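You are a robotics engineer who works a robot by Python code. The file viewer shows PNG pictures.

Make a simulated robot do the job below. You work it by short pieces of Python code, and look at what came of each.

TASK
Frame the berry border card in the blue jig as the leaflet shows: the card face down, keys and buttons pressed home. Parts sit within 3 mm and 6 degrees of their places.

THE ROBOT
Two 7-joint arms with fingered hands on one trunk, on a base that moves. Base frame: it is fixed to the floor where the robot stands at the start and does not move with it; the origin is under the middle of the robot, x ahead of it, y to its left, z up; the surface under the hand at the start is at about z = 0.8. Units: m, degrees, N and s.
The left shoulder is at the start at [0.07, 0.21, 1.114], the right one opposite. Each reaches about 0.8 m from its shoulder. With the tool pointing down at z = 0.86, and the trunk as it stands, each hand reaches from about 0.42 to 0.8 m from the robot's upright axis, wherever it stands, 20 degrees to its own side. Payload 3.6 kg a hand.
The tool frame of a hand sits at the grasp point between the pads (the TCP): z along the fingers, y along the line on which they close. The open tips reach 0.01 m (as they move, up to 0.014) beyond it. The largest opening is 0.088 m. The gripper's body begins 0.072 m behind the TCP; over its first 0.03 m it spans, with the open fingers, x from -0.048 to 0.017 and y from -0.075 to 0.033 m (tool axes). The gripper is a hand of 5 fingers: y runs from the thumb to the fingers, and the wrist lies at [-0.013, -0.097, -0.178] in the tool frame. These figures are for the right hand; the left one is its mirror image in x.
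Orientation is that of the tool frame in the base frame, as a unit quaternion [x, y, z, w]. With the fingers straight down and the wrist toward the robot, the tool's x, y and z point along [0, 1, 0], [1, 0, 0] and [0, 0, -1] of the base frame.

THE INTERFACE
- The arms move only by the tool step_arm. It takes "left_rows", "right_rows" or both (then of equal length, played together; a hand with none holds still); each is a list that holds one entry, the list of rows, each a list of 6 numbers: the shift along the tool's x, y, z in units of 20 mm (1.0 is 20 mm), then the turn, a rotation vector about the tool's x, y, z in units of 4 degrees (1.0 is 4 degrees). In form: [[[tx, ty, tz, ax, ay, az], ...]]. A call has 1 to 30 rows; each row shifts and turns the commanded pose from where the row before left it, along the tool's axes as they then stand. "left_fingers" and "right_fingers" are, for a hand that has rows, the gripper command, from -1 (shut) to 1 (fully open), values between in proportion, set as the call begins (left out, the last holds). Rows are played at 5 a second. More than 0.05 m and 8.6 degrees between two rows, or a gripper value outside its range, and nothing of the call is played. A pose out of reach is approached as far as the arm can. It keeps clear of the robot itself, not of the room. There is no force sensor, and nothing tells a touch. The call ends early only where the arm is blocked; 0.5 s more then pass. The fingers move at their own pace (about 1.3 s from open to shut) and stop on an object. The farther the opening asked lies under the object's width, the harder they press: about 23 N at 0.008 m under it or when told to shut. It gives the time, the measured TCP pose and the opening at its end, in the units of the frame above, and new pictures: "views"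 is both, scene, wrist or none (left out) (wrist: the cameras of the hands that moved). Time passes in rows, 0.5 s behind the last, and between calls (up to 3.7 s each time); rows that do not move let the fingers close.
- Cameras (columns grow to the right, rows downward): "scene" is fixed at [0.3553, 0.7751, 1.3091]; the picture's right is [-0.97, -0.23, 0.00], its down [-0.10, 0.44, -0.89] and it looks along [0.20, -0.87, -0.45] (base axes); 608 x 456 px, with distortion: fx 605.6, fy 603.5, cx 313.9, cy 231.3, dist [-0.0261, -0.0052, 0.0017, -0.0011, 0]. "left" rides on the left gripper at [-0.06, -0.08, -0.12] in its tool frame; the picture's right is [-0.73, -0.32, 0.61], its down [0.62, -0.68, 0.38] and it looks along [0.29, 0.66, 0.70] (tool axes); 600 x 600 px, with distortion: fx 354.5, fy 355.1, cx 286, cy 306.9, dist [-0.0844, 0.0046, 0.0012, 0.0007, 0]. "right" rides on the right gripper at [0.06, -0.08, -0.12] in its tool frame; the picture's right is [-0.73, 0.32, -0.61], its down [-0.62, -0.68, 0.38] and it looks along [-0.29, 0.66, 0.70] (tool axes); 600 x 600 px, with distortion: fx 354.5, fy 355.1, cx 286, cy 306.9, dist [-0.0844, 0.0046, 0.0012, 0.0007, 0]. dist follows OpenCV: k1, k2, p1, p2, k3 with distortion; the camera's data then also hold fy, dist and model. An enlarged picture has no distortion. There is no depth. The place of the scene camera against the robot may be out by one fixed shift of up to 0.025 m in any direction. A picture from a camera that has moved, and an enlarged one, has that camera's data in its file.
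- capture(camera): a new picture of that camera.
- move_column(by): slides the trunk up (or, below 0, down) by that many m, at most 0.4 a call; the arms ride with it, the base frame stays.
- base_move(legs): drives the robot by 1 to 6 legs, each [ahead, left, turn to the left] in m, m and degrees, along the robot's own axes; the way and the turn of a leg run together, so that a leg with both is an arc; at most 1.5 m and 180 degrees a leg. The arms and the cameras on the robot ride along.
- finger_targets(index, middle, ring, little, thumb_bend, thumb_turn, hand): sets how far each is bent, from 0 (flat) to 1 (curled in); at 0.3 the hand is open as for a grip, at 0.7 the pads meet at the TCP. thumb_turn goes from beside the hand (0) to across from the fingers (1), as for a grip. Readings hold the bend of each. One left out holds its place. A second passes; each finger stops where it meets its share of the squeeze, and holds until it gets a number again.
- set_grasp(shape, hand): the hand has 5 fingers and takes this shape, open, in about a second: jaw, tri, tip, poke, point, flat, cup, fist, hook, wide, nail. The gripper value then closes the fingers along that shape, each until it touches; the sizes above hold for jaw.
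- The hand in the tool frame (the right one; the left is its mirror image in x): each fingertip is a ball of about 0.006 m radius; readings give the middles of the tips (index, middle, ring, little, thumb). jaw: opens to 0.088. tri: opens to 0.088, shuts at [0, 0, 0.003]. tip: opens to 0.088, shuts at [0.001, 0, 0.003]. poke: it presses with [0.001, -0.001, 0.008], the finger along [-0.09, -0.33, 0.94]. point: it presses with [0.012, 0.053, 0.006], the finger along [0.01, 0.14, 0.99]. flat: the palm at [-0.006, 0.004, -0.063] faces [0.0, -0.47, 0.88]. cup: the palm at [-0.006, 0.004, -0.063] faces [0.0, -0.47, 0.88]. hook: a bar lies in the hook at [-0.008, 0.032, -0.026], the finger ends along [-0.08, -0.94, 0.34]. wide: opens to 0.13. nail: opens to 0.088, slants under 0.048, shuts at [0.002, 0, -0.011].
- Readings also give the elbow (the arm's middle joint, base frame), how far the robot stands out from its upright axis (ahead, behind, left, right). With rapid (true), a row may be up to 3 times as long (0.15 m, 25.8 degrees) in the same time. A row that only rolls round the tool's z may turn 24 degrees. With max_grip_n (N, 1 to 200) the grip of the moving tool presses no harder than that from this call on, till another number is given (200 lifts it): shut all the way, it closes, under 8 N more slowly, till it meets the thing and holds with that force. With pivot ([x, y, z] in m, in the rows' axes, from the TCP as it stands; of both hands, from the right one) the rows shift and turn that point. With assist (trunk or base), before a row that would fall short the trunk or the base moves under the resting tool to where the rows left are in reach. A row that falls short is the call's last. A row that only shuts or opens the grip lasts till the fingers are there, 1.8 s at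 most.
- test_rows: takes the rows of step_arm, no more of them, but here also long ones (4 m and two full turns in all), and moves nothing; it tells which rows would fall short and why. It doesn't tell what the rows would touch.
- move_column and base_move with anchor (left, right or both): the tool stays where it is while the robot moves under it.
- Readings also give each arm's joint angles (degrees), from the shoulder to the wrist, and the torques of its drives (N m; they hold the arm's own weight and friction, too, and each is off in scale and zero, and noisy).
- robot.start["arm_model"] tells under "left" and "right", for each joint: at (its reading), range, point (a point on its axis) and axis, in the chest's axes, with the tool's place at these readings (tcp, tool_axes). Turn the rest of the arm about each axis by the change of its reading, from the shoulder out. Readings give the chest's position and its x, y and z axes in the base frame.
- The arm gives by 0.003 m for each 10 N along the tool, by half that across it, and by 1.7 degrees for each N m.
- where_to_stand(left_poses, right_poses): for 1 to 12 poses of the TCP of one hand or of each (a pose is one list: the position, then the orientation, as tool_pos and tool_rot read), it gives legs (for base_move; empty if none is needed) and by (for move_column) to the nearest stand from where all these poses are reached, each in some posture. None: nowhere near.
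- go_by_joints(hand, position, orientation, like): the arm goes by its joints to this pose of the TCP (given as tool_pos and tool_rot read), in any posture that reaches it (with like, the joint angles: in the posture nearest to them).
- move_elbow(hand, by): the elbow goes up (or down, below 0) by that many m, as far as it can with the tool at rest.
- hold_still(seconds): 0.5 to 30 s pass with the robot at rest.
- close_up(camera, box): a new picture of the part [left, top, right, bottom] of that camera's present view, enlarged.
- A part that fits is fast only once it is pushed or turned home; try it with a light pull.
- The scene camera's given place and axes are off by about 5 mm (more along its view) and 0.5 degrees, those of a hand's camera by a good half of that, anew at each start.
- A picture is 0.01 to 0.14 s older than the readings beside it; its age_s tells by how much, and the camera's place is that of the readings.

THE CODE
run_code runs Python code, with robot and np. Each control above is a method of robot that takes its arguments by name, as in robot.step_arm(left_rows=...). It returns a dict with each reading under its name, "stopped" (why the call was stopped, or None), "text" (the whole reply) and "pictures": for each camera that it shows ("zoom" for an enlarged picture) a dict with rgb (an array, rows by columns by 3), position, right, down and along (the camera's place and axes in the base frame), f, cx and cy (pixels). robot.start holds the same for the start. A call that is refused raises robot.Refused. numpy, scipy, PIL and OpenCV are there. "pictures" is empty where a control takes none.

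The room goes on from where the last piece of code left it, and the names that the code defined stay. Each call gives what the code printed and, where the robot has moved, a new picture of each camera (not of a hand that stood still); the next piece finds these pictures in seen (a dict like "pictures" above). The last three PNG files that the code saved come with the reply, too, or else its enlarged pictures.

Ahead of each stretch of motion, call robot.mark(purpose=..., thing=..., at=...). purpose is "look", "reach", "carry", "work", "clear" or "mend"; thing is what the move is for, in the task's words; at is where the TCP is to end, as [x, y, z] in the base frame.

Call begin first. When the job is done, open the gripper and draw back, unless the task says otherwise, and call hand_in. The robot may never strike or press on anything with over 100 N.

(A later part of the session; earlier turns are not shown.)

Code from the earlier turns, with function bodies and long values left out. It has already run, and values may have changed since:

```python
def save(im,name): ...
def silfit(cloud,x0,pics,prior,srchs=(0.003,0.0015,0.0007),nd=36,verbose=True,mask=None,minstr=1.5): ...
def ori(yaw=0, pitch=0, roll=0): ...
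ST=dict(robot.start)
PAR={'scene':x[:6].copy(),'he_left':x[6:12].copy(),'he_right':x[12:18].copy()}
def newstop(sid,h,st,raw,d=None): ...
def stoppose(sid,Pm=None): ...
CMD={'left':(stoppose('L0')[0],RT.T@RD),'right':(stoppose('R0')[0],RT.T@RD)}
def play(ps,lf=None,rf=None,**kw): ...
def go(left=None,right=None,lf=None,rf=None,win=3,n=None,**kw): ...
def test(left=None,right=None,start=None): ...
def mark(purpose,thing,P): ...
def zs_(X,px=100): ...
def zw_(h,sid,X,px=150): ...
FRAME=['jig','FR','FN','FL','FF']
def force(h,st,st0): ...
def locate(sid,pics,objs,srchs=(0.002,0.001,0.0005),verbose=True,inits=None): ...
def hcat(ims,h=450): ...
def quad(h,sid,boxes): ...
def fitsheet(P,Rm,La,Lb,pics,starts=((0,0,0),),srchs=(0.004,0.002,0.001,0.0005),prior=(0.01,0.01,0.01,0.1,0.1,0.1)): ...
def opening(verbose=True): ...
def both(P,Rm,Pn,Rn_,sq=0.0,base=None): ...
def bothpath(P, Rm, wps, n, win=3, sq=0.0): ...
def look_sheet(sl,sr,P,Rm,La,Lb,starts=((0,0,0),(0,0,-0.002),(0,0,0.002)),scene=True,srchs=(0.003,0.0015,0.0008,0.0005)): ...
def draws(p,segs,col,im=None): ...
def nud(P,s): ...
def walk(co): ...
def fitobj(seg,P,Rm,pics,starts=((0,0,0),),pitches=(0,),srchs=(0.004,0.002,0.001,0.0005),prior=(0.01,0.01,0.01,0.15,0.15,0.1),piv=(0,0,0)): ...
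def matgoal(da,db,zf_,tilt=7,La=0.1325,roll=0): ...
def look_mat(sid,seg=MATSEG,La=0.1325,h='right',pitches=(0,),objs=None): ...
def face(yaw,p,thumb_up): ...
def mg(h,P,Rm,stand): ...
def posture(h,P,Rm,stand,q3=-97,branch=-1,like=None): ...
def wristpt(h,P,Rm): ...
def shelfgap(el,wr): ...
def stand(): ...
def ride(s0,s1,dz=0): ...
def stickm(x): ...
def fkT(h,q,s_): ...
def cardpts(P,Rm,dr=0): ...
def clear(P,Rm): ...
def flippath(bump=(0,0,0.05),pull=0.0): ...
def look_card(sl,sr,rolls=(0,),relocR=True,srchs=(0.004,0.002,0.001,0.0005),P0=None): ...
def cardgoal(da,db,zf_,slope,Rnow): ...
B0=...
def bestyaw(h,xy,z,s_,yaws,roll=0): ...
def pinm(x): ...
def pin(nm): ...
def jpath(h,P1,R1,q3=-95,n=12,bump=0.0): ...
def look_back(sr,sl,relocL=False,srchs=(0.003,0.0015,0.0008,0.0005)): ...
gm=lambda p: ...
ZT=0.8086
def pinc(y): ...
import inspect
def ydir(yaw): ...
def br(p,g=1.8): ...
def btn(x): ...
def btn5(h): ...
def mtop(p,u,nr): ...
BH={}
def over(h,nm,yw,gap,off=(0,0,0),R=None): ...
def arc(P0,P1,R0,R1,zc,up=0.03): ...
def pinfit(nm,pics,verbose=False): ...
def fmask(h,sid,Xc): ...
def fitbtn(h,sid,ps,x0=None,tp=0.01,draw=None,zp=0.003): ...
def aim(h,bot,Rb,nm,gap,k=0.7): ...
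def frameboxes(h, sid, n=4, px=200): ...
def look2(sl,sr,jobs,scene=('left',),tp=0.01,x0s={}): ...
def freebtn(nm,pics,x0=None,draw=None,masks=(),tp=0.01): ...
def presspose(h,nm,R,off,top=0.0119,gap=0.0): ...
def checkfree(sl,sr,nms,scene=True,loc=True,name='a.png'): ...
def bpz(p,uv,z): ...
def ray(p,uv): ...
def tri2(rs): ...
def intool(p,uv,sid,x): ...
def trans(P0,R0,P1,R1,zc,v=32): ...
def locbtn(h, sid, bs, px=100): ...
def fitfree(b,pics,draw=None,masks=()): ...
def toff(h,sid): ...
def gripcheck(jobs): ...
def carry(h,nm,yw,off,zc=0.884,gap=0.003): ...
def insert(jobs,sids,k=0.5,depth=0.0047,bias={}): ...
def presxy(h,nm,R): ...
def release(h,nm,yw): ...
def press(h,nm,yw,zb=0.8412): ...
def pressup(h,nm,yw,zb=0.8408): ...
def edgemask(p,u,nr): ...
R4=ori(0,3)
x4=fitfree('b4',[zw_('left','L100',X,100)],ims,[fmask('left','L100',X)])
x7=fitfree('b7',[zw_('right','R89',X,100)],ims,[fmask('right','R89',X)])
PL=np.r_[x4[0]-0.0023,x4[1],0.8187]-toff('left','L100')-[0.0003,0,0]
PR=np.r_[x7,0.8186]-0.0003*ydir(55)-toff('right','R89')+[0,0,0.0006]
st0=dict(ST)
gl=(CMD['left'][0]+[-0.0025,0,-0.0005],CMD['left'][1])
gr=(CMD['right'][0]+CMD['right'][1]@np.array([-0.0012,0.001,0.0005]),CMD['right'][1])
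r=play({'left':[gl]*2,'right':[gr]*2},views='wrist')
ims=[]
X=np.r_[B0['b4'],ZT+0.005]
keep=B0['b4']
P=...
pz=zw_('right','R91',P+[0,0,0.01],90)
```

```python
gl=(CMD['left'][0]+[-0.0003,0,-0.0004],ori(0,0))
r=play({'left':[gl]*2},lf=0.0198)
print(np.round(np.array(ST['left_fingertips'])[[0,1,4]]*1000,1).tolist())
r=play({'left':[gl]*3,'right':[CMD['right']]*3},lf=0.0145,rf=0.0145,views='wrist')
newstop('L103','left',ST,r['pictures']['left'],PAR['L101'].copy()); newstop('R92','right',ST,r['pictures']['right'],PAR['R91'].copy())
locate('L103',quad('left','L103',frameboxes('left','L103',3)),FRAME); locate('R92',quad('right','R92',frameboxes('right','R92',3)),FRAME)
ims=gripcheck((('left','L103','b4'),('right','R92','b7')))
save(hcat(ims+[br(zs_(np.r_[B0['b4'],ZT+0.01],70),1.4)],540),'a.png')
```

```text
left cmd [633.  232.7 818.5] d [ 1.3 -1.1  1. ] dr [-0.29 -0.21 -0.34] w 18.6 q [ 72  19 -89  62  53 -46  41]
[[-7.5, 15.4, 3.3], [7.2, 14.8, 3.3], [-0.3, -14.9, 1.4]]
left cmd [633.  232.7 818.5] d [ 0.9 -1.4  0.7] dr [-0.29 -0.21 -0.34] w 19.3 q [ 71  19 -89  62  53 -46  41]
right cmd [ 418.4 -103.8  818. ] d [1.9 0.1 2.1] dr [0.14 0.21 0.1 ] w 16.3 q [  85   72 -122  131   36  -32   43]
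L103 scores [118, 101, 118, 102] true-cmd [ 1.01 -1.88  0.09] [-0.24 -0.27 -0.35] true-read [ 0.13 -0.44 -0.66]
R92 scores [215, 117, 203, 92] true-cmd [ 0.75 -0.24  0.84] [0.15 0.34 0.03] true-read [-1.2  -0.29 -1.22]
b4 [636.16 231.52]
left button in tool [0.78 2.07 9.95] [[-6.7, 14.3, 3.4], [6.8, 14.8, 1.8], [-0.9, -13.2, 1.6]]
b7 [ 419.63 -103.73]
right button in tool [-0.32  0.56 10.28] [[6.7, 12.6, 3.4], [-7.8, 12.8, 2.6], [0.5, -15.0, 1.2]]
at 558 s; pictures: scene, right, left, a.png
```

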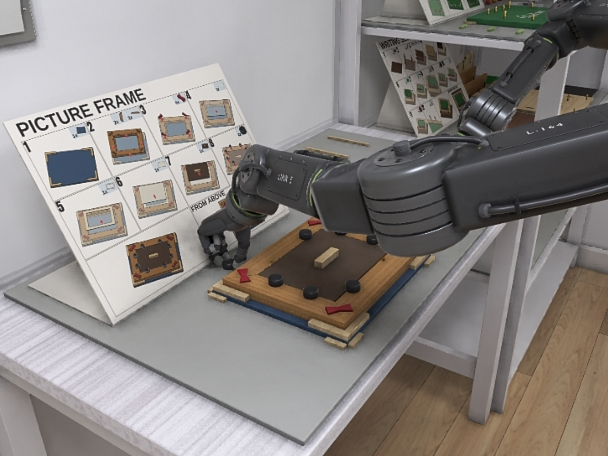

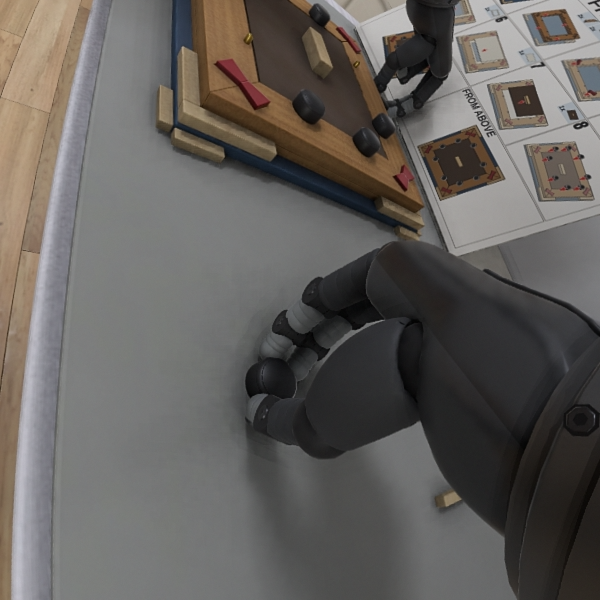

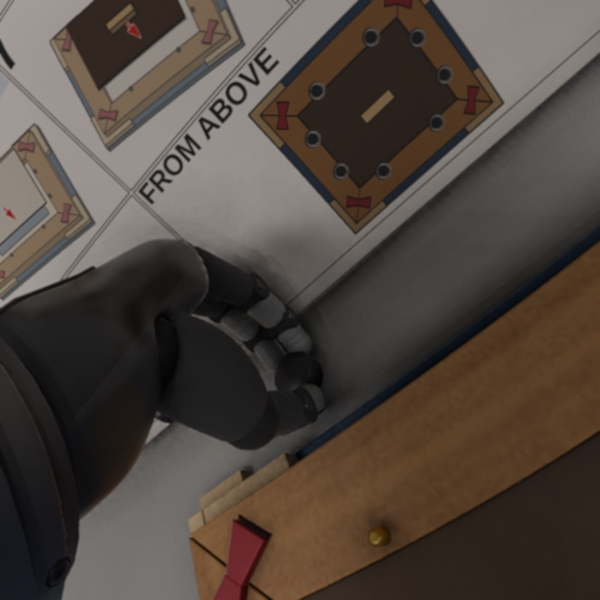

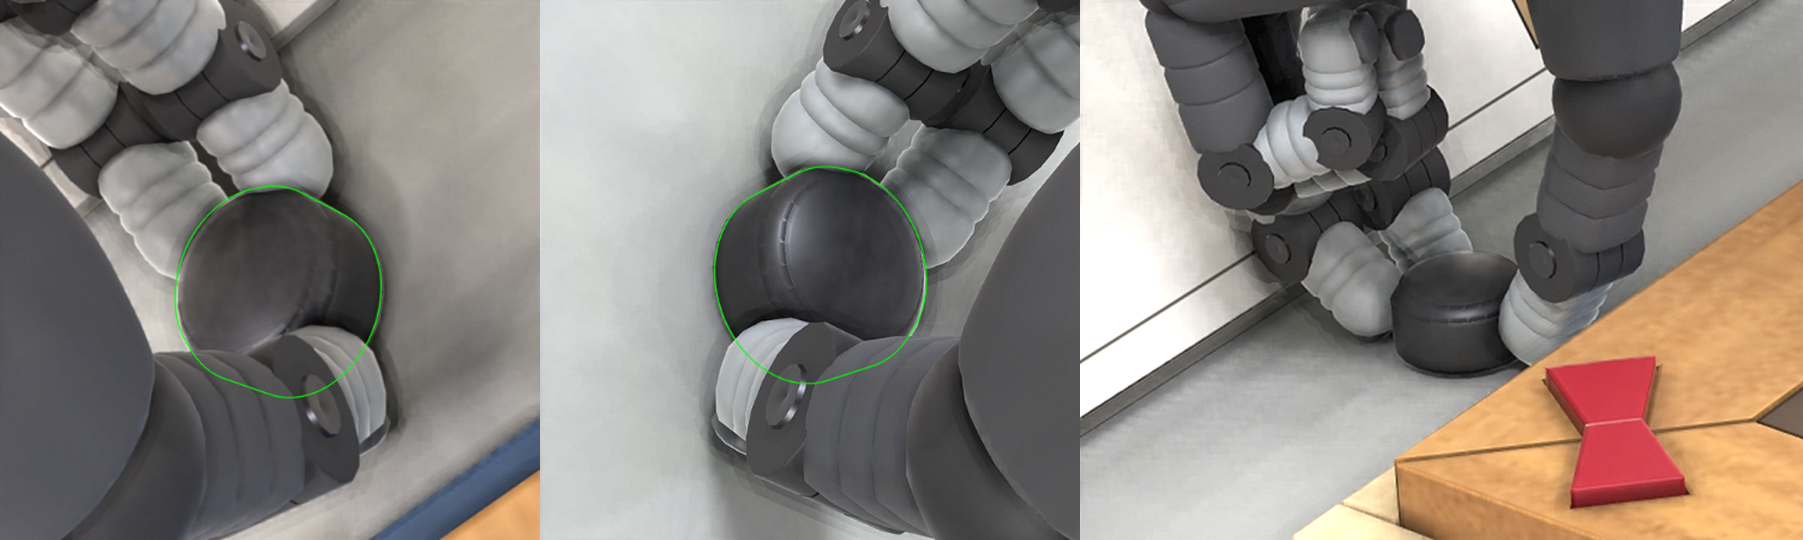

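```python
BH['left']=np.array([0.0004,0.0006,0.0106]); BH['right']=np.array([-0.0007,0.0,0.0108])
P0,R0=CMD['left']; R1=ori(-30); P1=over('left','FLp',-30,0.003,(0.0008,-0.0013,-0.0008))
wl=[(P0+[0,0,0.012],R0,7),(P0+[0,0,0.034],R0,11),(np.array([0.622,0.230,0.872]),ori(-8),12,5),(np.array([0.580,0.221,0.876]),ori(-26),12,5),(np.r_[P1[:2],0.871],R1,9,5),(P1+[0,0,0.008],R1,6),(P1,R1,4)]
wr=carry('right','NRp',45,(0.0008,0.0013,-0.0002),zc=0.88)
t_=test(left=wl,right=wr)
if 'every row is in reach' in t_['text']:
    mark('carry','buttons',wl[-1][0])
    r=go(left=wl,right=wr,views='wrist')
    newstop('L104','left',ST,r['pictures']['left']); newstop('R93','right',ST,r['pictures']['right'])
    RS=look2('L104','R93',{'left':'FLp','right':'NRp'})
```

```text
every row is in reach
left fingertips at the last pose, as now bent (base frame): [[0.606, 0.006, 0.852], [0.618, 0.014, 0.853], [0.616, 0.038, 0.909], [0.623, 0.045, 0.914], [0.593, 0.03, 0.853]]
right fingertips at the last pose, as now bent (base frame): [[0.444, -0.011, 0.852], [0.45, -0.024, 0.852], [0.439, -0.044, 0.906], [0.443, -0.053, 0.911], [0.422, -0.03, 0.853]]
left cmd [561.3 218.7 855.3] d [ 0.5 -1.1 -0.1] dr [-0.07  0.09 -0.09] w 19.1 q [ 73  34 -88  83  71 -44   9]
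right cmd [418.2 120.3 854.9] d [-0.5  1.8  0.2] dr [ 0.11 -0.03  0.35] w 14.9 q [  82   27 -107  119   36  -63   77]
L104 scores [201, 202, 71, 206] true-cmd [ 0.86 -0.68 -0.18] [-0.15  0.09  0.  ] true-read [ 0.32  0.45 -0.03]
R93 scores [209, 66, 124, 207] true-cmd [0.46 1.12 0.01] [0.23 0.05 0.39] true-read [ 0.96 -0.65 -0.14]
sil [563.5  217.44 845.31  12.54   0.81] n [32, 39, 37] med 0.11 mm inl 0.80
left bottom [563.45 218.14 845.35] tilt [7.2 0.5] in tool [0.8  1.09 9.81] axis in tool [-6.1  4. ]
    FLp bottom-pinbase [ 0.67  0.7  10.7 ] tips [[-6.7, 14.3, 3.4], [6.8, 14.8, 1.8], [-0.9, -13.2, 1.6]]
sil [419.46 120.99 844.24  -2.82  -0.66] n [37] med 0.03 mm inl 0.97
right bottom [419.5  120.83 844.25] tilt [-1.6 -0.4] in tool [-1.04  0.16 10.71] axis in tool [1.6 1. ]
    NRp bottom-pinbase [ 0.01 -0.26  9.6 ] tips [[6.7, 12.6, 3.4], [-7.9, 14.1, 3.6], [0.3, -15.6, 2.9]]
at 563 s; pictures: scene, right, left, a.png
```

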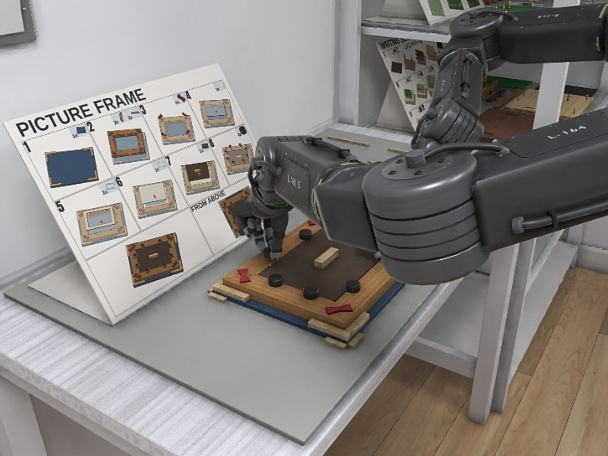

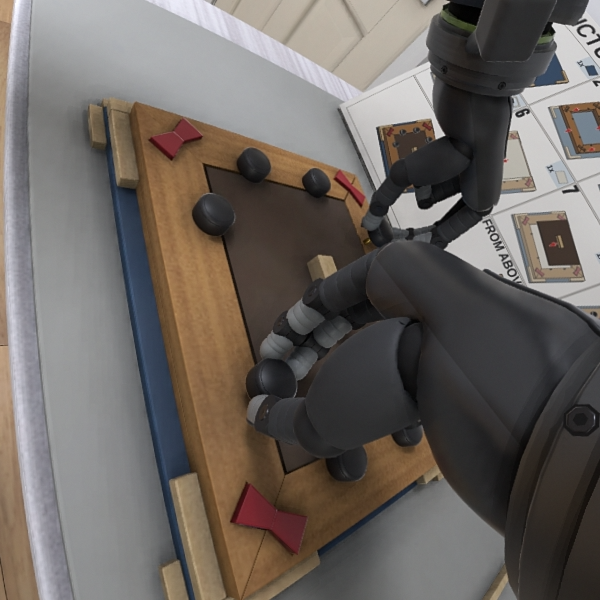

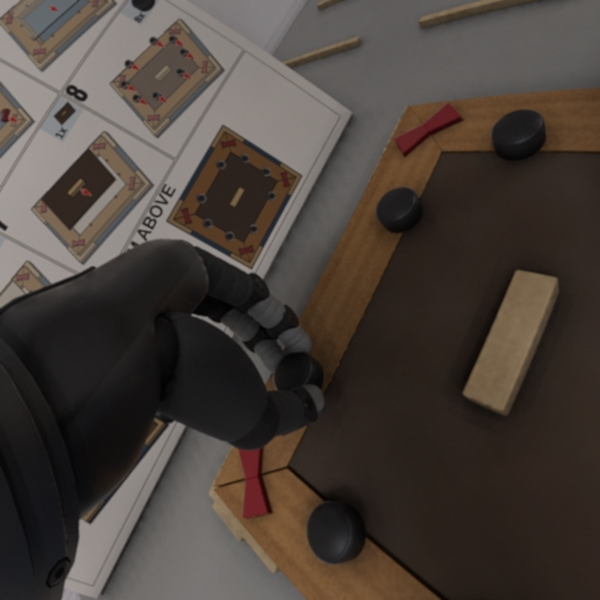

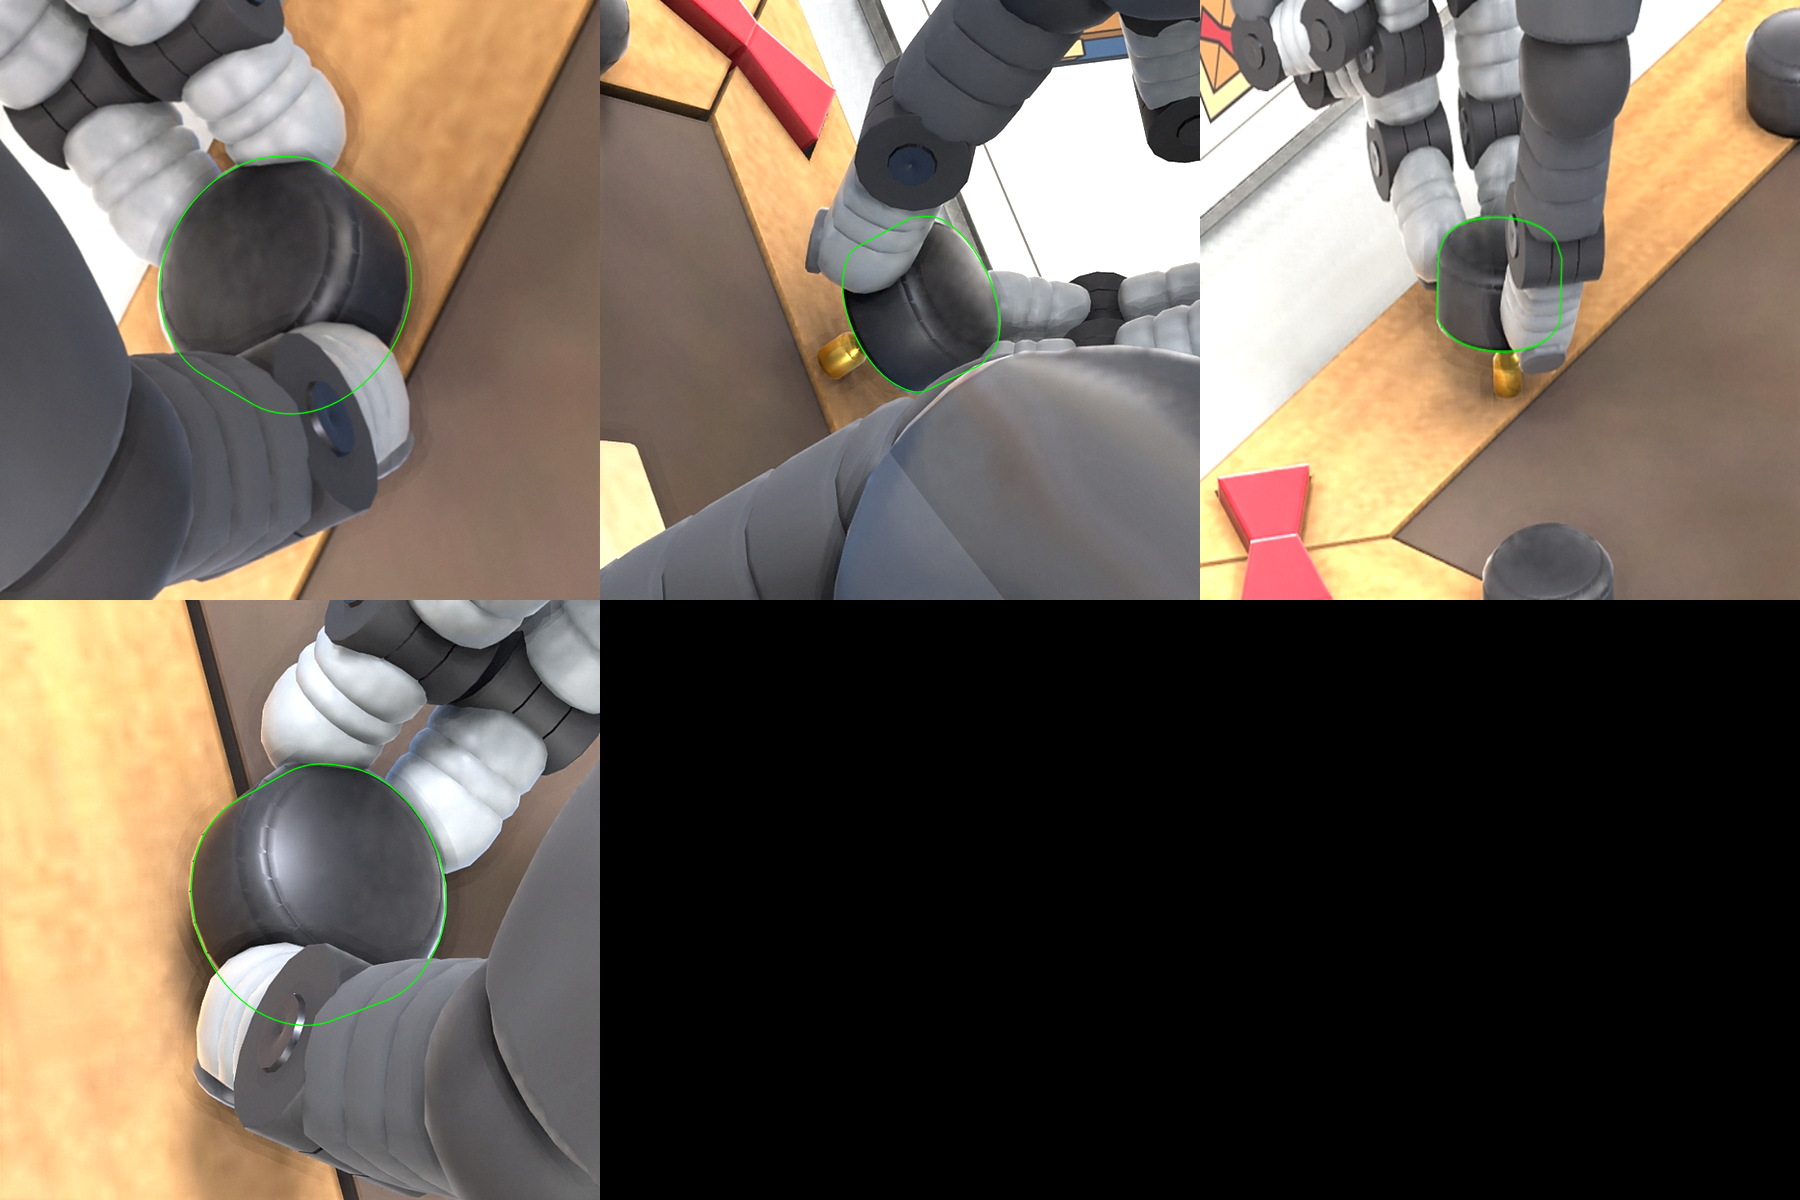

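```python
st0=dict(ST); ps=insert({'left':'FLp','right':'NRp'},{'left':'L104','right':'R93'},k=0.5,depth=0.0043)
mark('carry','buttons',ps['left'][-1][0])
r=play(ps,views='wrist')
newstop('L105','left',ST,r['pictures']['left'],PAR['L104'].copy()); newstop('R94','right',ST,r['pictures']['right'],PAR['R93'].copy())
for h in ps: print(h,'F',np.round(force(h,ST,st0)[0],1))
RS=look2('L105','R94',{'left':'FLp','right':'NRp'})
```

```text
left cmd [560.5 218.6 846.6] d [ 0.7 -1.6  0.4] dr [-0.19 -0.07 -0.16] w 19.0 q [ 71  34 -87  82  75 -41   6]
right cmd [418.2 120.4 847.3] d [-0.   1.5 -0.2] dr [ 0.08  0.08 -0.07] w 17.0 q [  80   28 -107  118   34  -62   78]
left F [ 0.7  0.3 -0.3]
right F [ 0.9 -0.3  0.4]
L105 scores [212, 214, 194, 173] true-cmd [ 0.92 -1.02  0.09] [-0.1   0.04 -0.09] true-read [ 0.23  0.56 -0.33]
R94 scores [191, 168, 175, 167] true-cmd [ 0.47  1.03 -0.59] [0.19 0.12 0.09] true-read [ 0.51 -0.48 -0.34]
sil [562.89 216.89 836.9    5.96   4.63] n [30, 34, 37] med 0.11 mm inl 0.86
left bottom [562.63 217.23 836.92] tilt [3.4 2.7] in tool [0.78 0.85 9.76] axis in tool [-4.7  6. ]
    FLp bottom-pinbase [-0.15 -0.21  2.27] tips [[-6.7, 14.3, 3.4], [6.8, 14.8, 1.8], [-0.9, -13.2, 1.6]]
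sil [419.01 120.85 836.36  -3.62  -1.42] n [35] med 0.04 mm inl 1.00
right bottom [419.09 120.65 836.36] tilt [-2.1 -0.8] in tool [-1.01 -0.35 10.38] axis in tool [3.  1.4]
    NRp bottom-pinbase [-0.39 -0.44  1.71] tips [[6.7, 12.6, 3.4], [-8.0, 13.5, 2.6], [-0.4, -14.6, 2.0]]
at 565 s; pictures: scene, right, left, a.png
```

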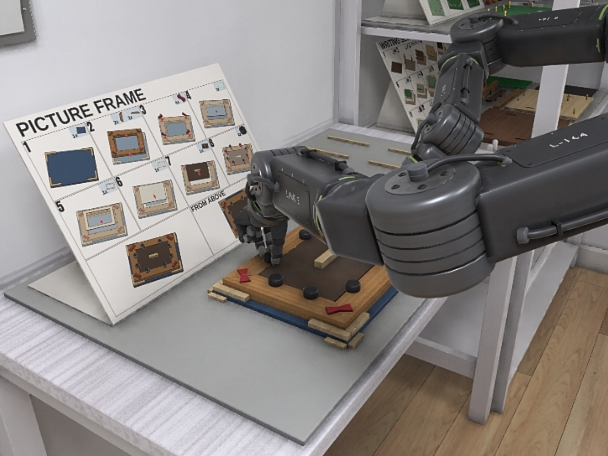

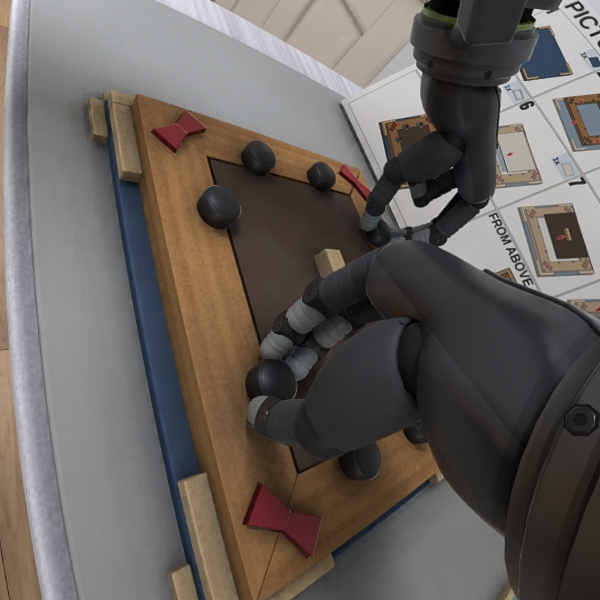

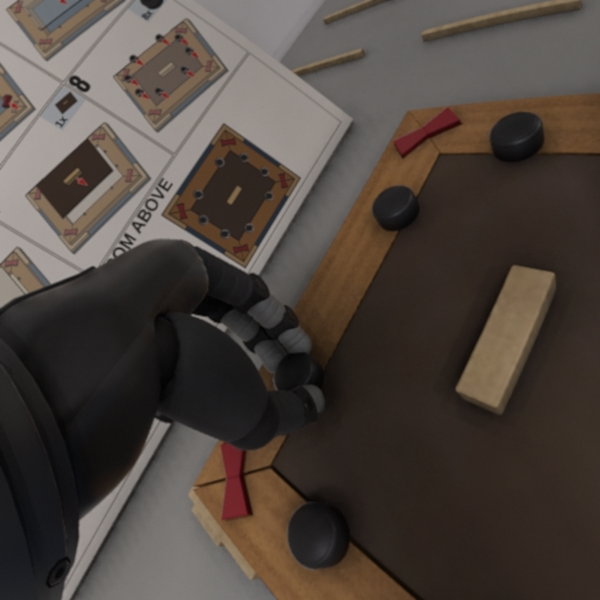

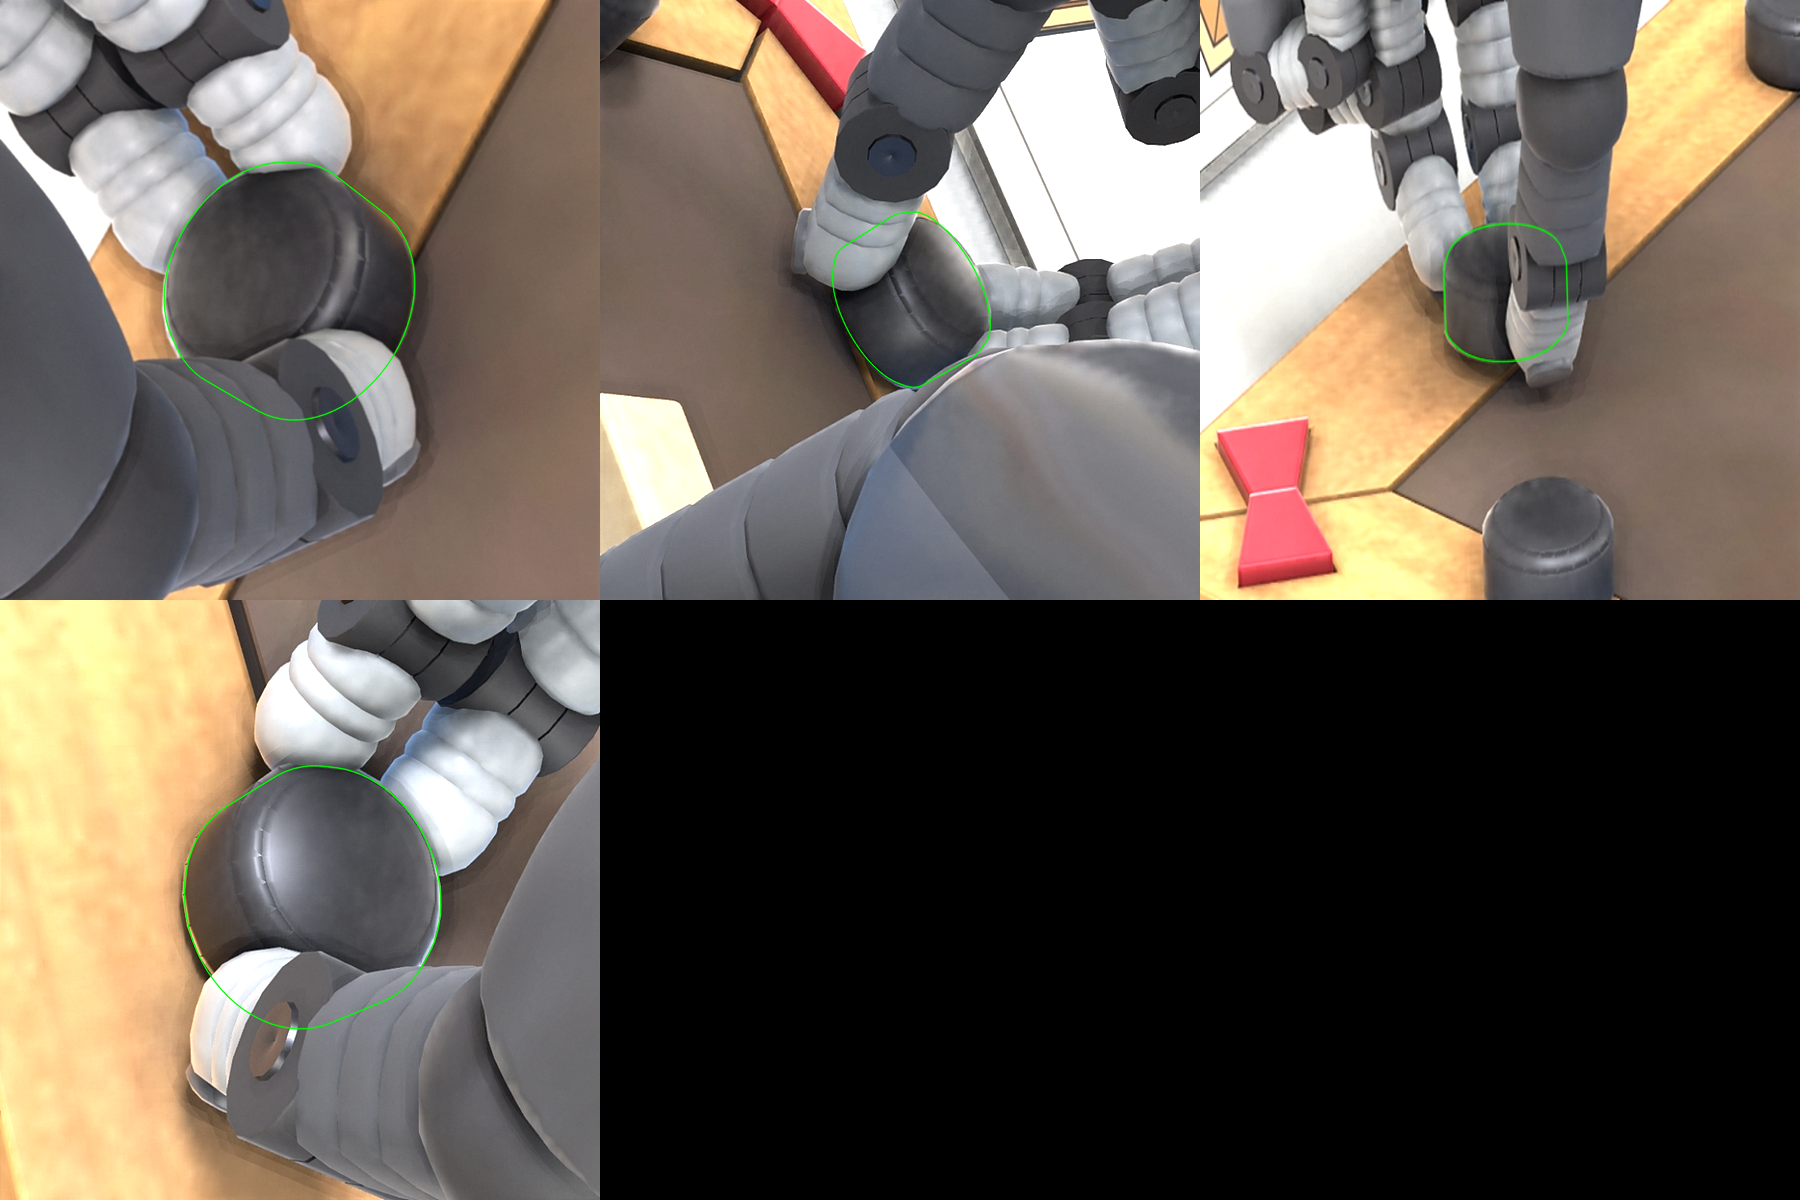

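```python
ps={'left':release('left','FLp',-30),'right':release('right','NRp',45)}
mark('clear','buttons',ps['left'][-1][0])
r=play(ps,lf=0.026,rf=0.026,views='wrist')
newstop('L106','left',ST,r['pictures']['left'],PAR['L104'].copy()); newstop('R95','right',ST,r['pictures']['right'],PAR['R93'].copy())
o=checkfree('L106','R95',{'FLp':['left','scene'],'NRp':['right']},name='b.png')
ok=all(np.linalg.norm((o[k_][0]-pin(k_))[:2])<0.0015 and (o[k_][0]-pin(k_))[2]<0.002 for k_ in o)
if ok:
    ps={'left':pressup('left','FLp',-30),'right':pressup('right','NRp',45)}
    mark('work','buttons',ps['left'][8][0])
    r=play(ps,lf=0.0,rf=0.0,views='wrist')
    newstop('L107','left',ST,r['pictures']['left'],PAR['L106'].copy()); newstop('R96','right',ST,r['pictures']['right'],PAR['R95'].copy())
    o=checkfree('L107','R96',{'FLp':['left','scene'],'NRp':['right']})
```

```text
left cmd [563.  225.1 862.5] d [ 1.  -1.1 -1.8] dr [-0.32  0.03 -0.09] w 26.2 q [ 74  34 -87  83  73 -45   8]
right cmd [420.7 114.1 862.5] d [ 0.7  2.  -0.4] dr [0.47 0.01 0.03] w 26.0 q [  84   29 -107  120   37  -62   77]
L106 scores [190, 177, 87, 192] true-cmd [ 0.47 -1.2  -0.94] [-0.39  0.23  0.05] true-read [-0.57 -0.14  0.86]
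R95 scores [234, 232, 235, 134] true-cmd [ 0.94  1.72 -1.14] [0.51 0.   0.08] true-read [ 0.21 -0.31 -0.74]
sil [562.68 217.17 835.78   2.63   8.39] n [72, 57] med 0.10 mm inl 0.92
FLp bottom-pinbase [-0.57 -0.13  1.15] tilt [1.5 4.8]
sil [419.5  121.51 835.2   -0.82  -1.03] n [72] med 0.07 mm inl 1.00
NRp bottom-pinbase [0.07 0.37 0.56] tilt [-0.5 -0.6]
left cmd [563.  225.1 866. ] d [-0.1 -1.5  0.2] dr [-0.32  0.03 -0.09] w 0.2 q [ 74  34 -88  84  73 -45   8]
right cmd [420.7 114.1 866. ] d [ 0.3  0.5 -1. ] dr [0.08 0.34 0.03] w 0.1 q [  83   29 -106  120   38  -63   76]
L107 scores [165, 143, 78, 145] true-cmd [ 0.46 -0.33 -0.03] [-0.34  0.14 -0.04] true-read [ 0.56  1.13 -0.23]
R96 scores [230, 183, 111, 216] true-cmd [ 0.61  1.13 -0.82] [0.21 0.37 0.09] true-read [0.3  0.62 0.18]
sil [562.82 217.   834.49   1.09   0.79] n [57, 71] med 0.13 mm inl 0.86
FLp bottom-pinbase [-0.   -0.38 -0.16] tilt [0.6 0.5]
sil [419.09 120.67 835.24  -0.5    3.15] n [56] med 0.03 mm inl 0.96
NRp bottom-pinbase [-0.57 -0.44  0.59] tilt [-0.3  1.8]
at 577 s; pictures: scene, right, left, b.png, a.png
```

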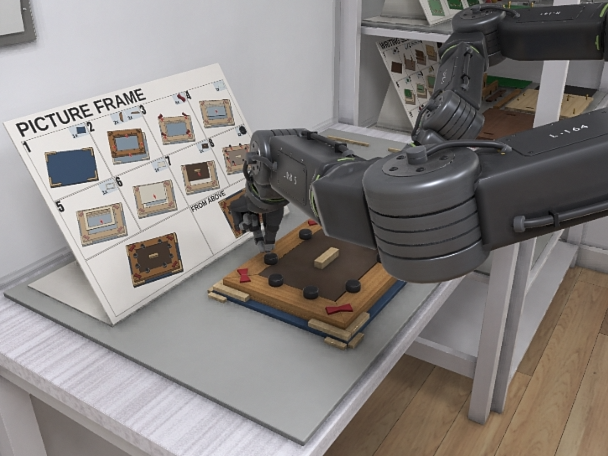

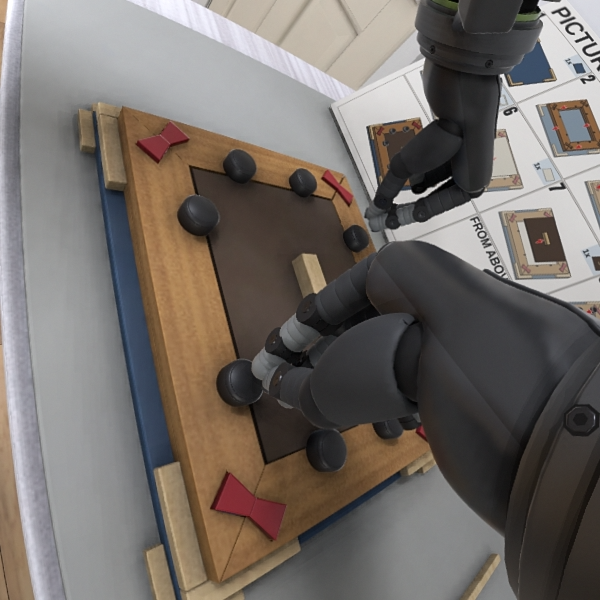

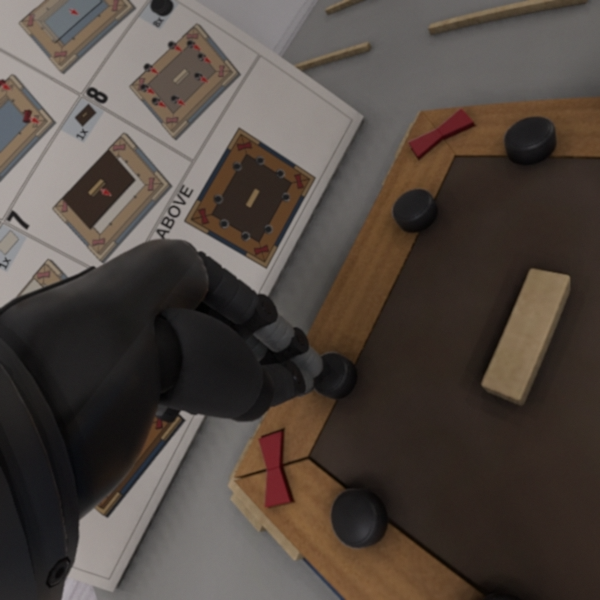

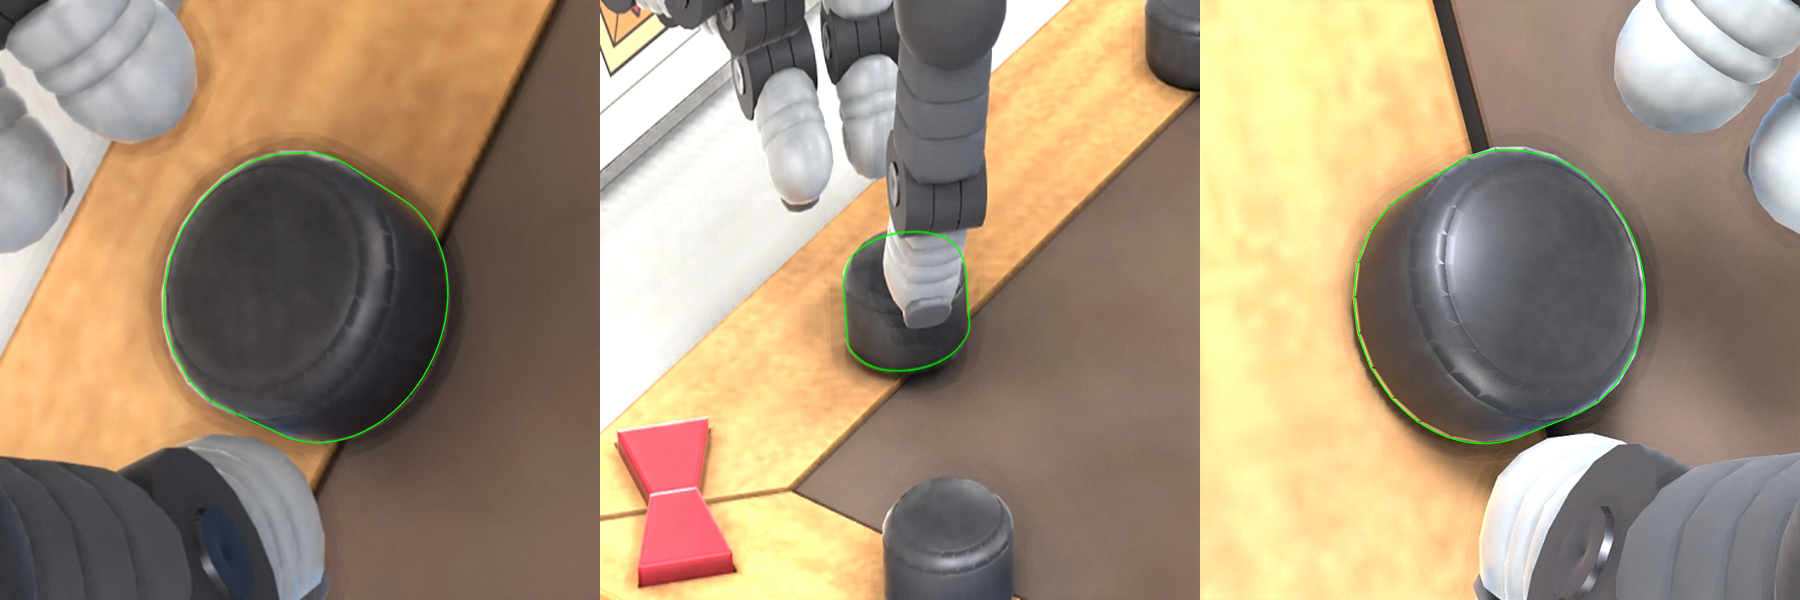

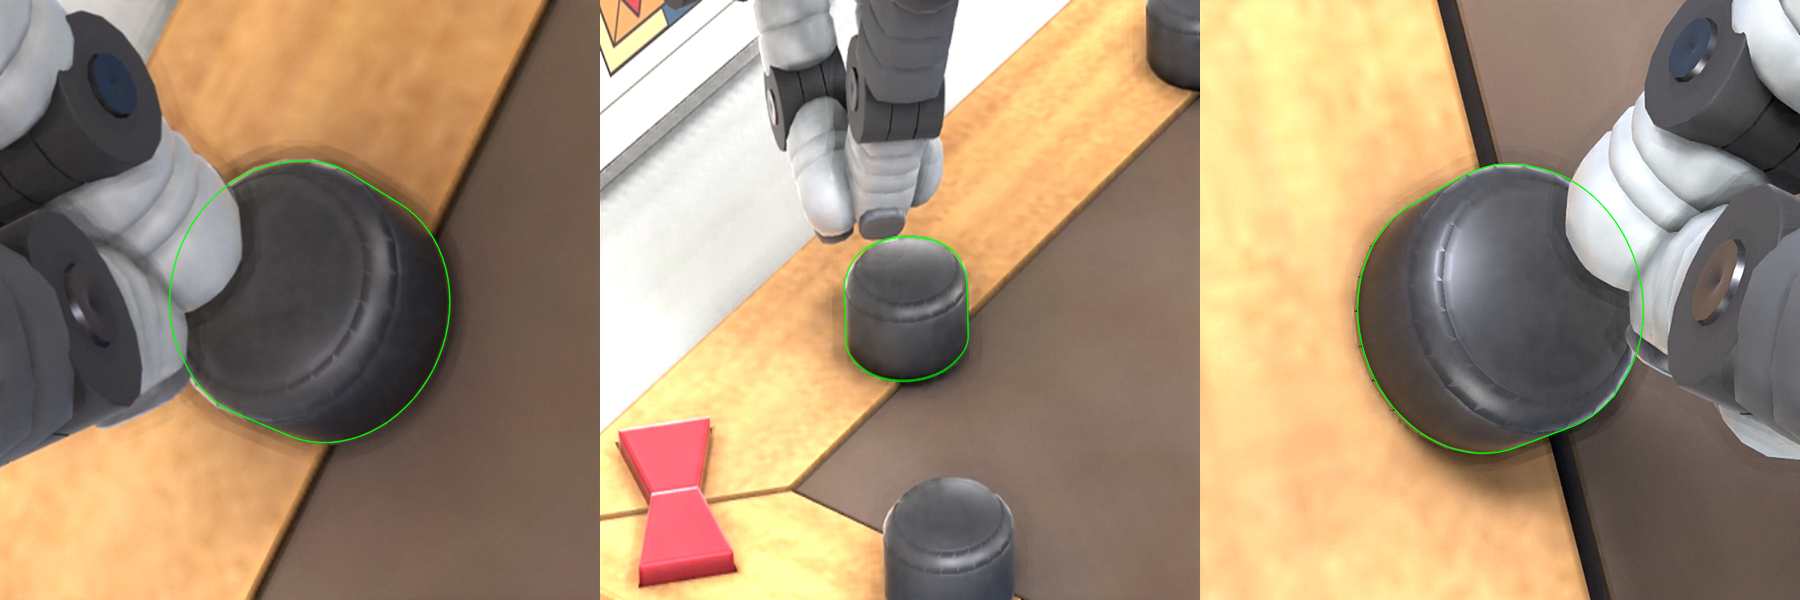

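```python
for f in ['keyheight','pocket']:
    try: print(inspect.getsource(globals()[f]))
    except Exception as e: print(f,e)
print({k_:np.round(np.array(v)*1000,2).tolist() for k_,v in PAR.items() if not (k_[0] in 'LR' and k_[1:].isdigit())})
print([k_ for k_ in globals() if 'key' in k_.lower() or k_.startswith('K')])
```

```text
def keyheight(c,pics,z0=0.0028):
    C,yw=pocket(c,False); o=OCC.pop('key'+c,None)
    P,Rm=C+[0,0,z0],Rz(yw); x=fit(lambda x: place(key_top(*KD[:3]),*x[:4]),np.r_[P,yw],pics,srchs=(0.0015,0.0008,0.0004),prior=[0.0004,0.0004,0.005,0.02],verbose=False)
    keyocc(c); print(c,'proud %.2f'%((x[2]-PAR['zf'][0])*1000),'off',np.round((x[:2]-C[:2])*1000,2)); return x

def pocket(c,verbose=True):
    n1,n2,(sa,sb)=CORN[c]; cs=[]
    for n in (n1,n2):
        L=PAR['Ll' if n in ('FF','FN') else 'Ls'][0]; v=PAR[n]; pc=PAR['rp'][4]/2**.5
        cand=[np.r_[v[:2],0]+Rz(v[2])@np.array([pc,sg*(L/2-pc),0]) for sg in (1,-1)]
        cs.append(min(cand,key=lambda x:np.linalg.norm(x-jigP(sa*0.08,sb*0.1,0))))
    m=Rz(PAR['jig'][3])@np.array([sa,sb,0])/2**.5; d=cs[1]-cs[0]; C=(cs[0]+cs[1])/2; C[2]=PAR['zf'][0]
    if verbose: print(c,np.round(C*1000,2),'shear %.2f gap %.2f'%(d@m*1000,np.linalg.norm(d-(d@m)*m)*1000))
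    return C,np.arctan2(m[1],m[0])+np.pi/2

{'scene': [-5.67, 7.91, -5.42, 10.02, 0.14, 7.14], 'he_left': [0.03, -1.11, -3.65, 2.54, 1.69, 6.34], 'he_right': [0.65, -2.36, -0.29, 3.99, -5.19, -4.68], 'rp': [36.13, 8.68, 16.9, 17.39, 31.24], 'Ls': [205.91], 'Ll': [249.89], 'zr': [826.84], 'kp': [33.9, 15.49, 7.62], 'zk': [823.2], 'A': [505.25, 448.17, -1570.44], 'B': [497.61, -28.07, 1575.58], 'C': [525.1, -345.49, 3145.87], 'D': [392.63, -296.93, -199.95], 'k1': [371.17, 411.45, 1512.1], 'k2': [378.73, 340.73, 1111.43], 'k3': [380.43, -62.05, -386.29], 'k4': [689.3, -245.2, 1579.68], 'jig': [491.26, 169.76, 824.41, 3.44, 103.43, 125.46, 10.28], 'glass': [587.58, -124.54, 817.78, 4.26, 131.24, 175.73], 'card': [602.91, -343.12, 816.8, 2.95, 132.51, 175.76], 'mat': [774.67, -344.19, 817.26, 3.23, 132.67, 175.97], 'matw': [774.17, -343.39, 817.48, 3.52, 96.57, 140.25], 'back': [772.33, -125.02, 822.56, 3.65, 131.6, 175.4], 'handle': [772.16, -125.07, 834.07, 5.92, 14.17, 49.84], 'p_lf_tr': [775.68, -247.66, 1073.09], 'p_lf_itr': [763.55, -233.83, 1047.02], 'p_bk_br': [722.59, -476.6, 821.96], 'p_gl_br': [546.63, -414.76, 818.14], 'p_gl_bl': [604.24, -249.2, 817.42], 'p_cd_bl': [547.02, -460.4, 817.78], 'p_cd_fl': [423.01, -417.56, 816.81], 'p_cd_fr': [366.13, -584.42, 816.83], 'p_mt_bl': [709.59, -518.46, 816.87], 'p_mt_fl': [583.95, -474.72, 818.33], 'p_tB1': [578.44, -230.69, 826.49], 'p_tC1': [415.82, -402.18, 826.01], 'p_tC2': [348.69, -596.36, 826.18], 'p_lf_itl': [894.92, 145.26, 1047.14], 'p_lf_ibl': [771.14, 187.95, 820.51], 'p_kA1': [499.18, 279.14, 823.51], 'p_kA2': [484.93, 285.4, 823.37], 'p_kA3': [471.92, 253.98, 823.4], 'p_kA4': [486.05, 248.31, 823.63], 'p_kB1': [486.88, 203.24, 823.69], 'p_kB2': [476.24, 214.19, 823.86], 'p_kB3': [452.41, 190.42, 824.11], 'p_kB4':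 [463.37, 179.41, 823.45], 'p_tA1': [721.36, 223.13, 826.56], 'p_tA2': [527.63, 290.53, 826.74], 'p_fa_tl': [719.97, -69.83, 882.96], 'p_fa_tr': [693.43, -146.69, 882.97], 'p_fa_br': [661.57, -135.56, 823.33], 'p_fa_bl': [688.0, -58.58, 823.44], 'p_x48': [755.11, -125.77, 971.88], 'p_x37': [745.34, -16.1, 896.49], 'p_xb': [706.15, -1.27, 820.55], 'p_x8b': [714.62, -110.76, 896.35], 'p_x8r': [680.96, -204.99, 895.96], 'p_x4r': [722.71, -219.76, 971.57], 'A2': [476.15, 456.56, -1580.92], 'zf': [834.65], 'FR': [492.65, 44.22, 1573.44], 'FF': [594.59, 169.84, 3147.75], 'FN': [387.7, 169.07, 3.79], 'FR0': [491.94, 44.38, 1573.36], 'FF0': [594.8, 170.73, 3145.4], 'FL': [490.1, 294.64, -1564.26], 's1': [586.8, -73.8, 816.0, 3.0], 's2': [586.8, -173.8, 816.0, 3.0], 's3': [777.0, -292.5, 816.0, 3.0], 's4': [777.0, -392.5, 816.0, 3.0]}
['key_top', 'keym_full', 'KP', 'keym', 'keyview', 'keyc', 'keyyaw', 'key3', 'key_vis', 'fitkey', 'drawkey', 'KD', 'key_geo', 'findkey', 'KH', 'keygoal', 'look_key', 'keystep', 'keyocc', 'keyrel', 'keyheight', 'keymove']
at 577 s; pictures: none, as the robot has not moved
```

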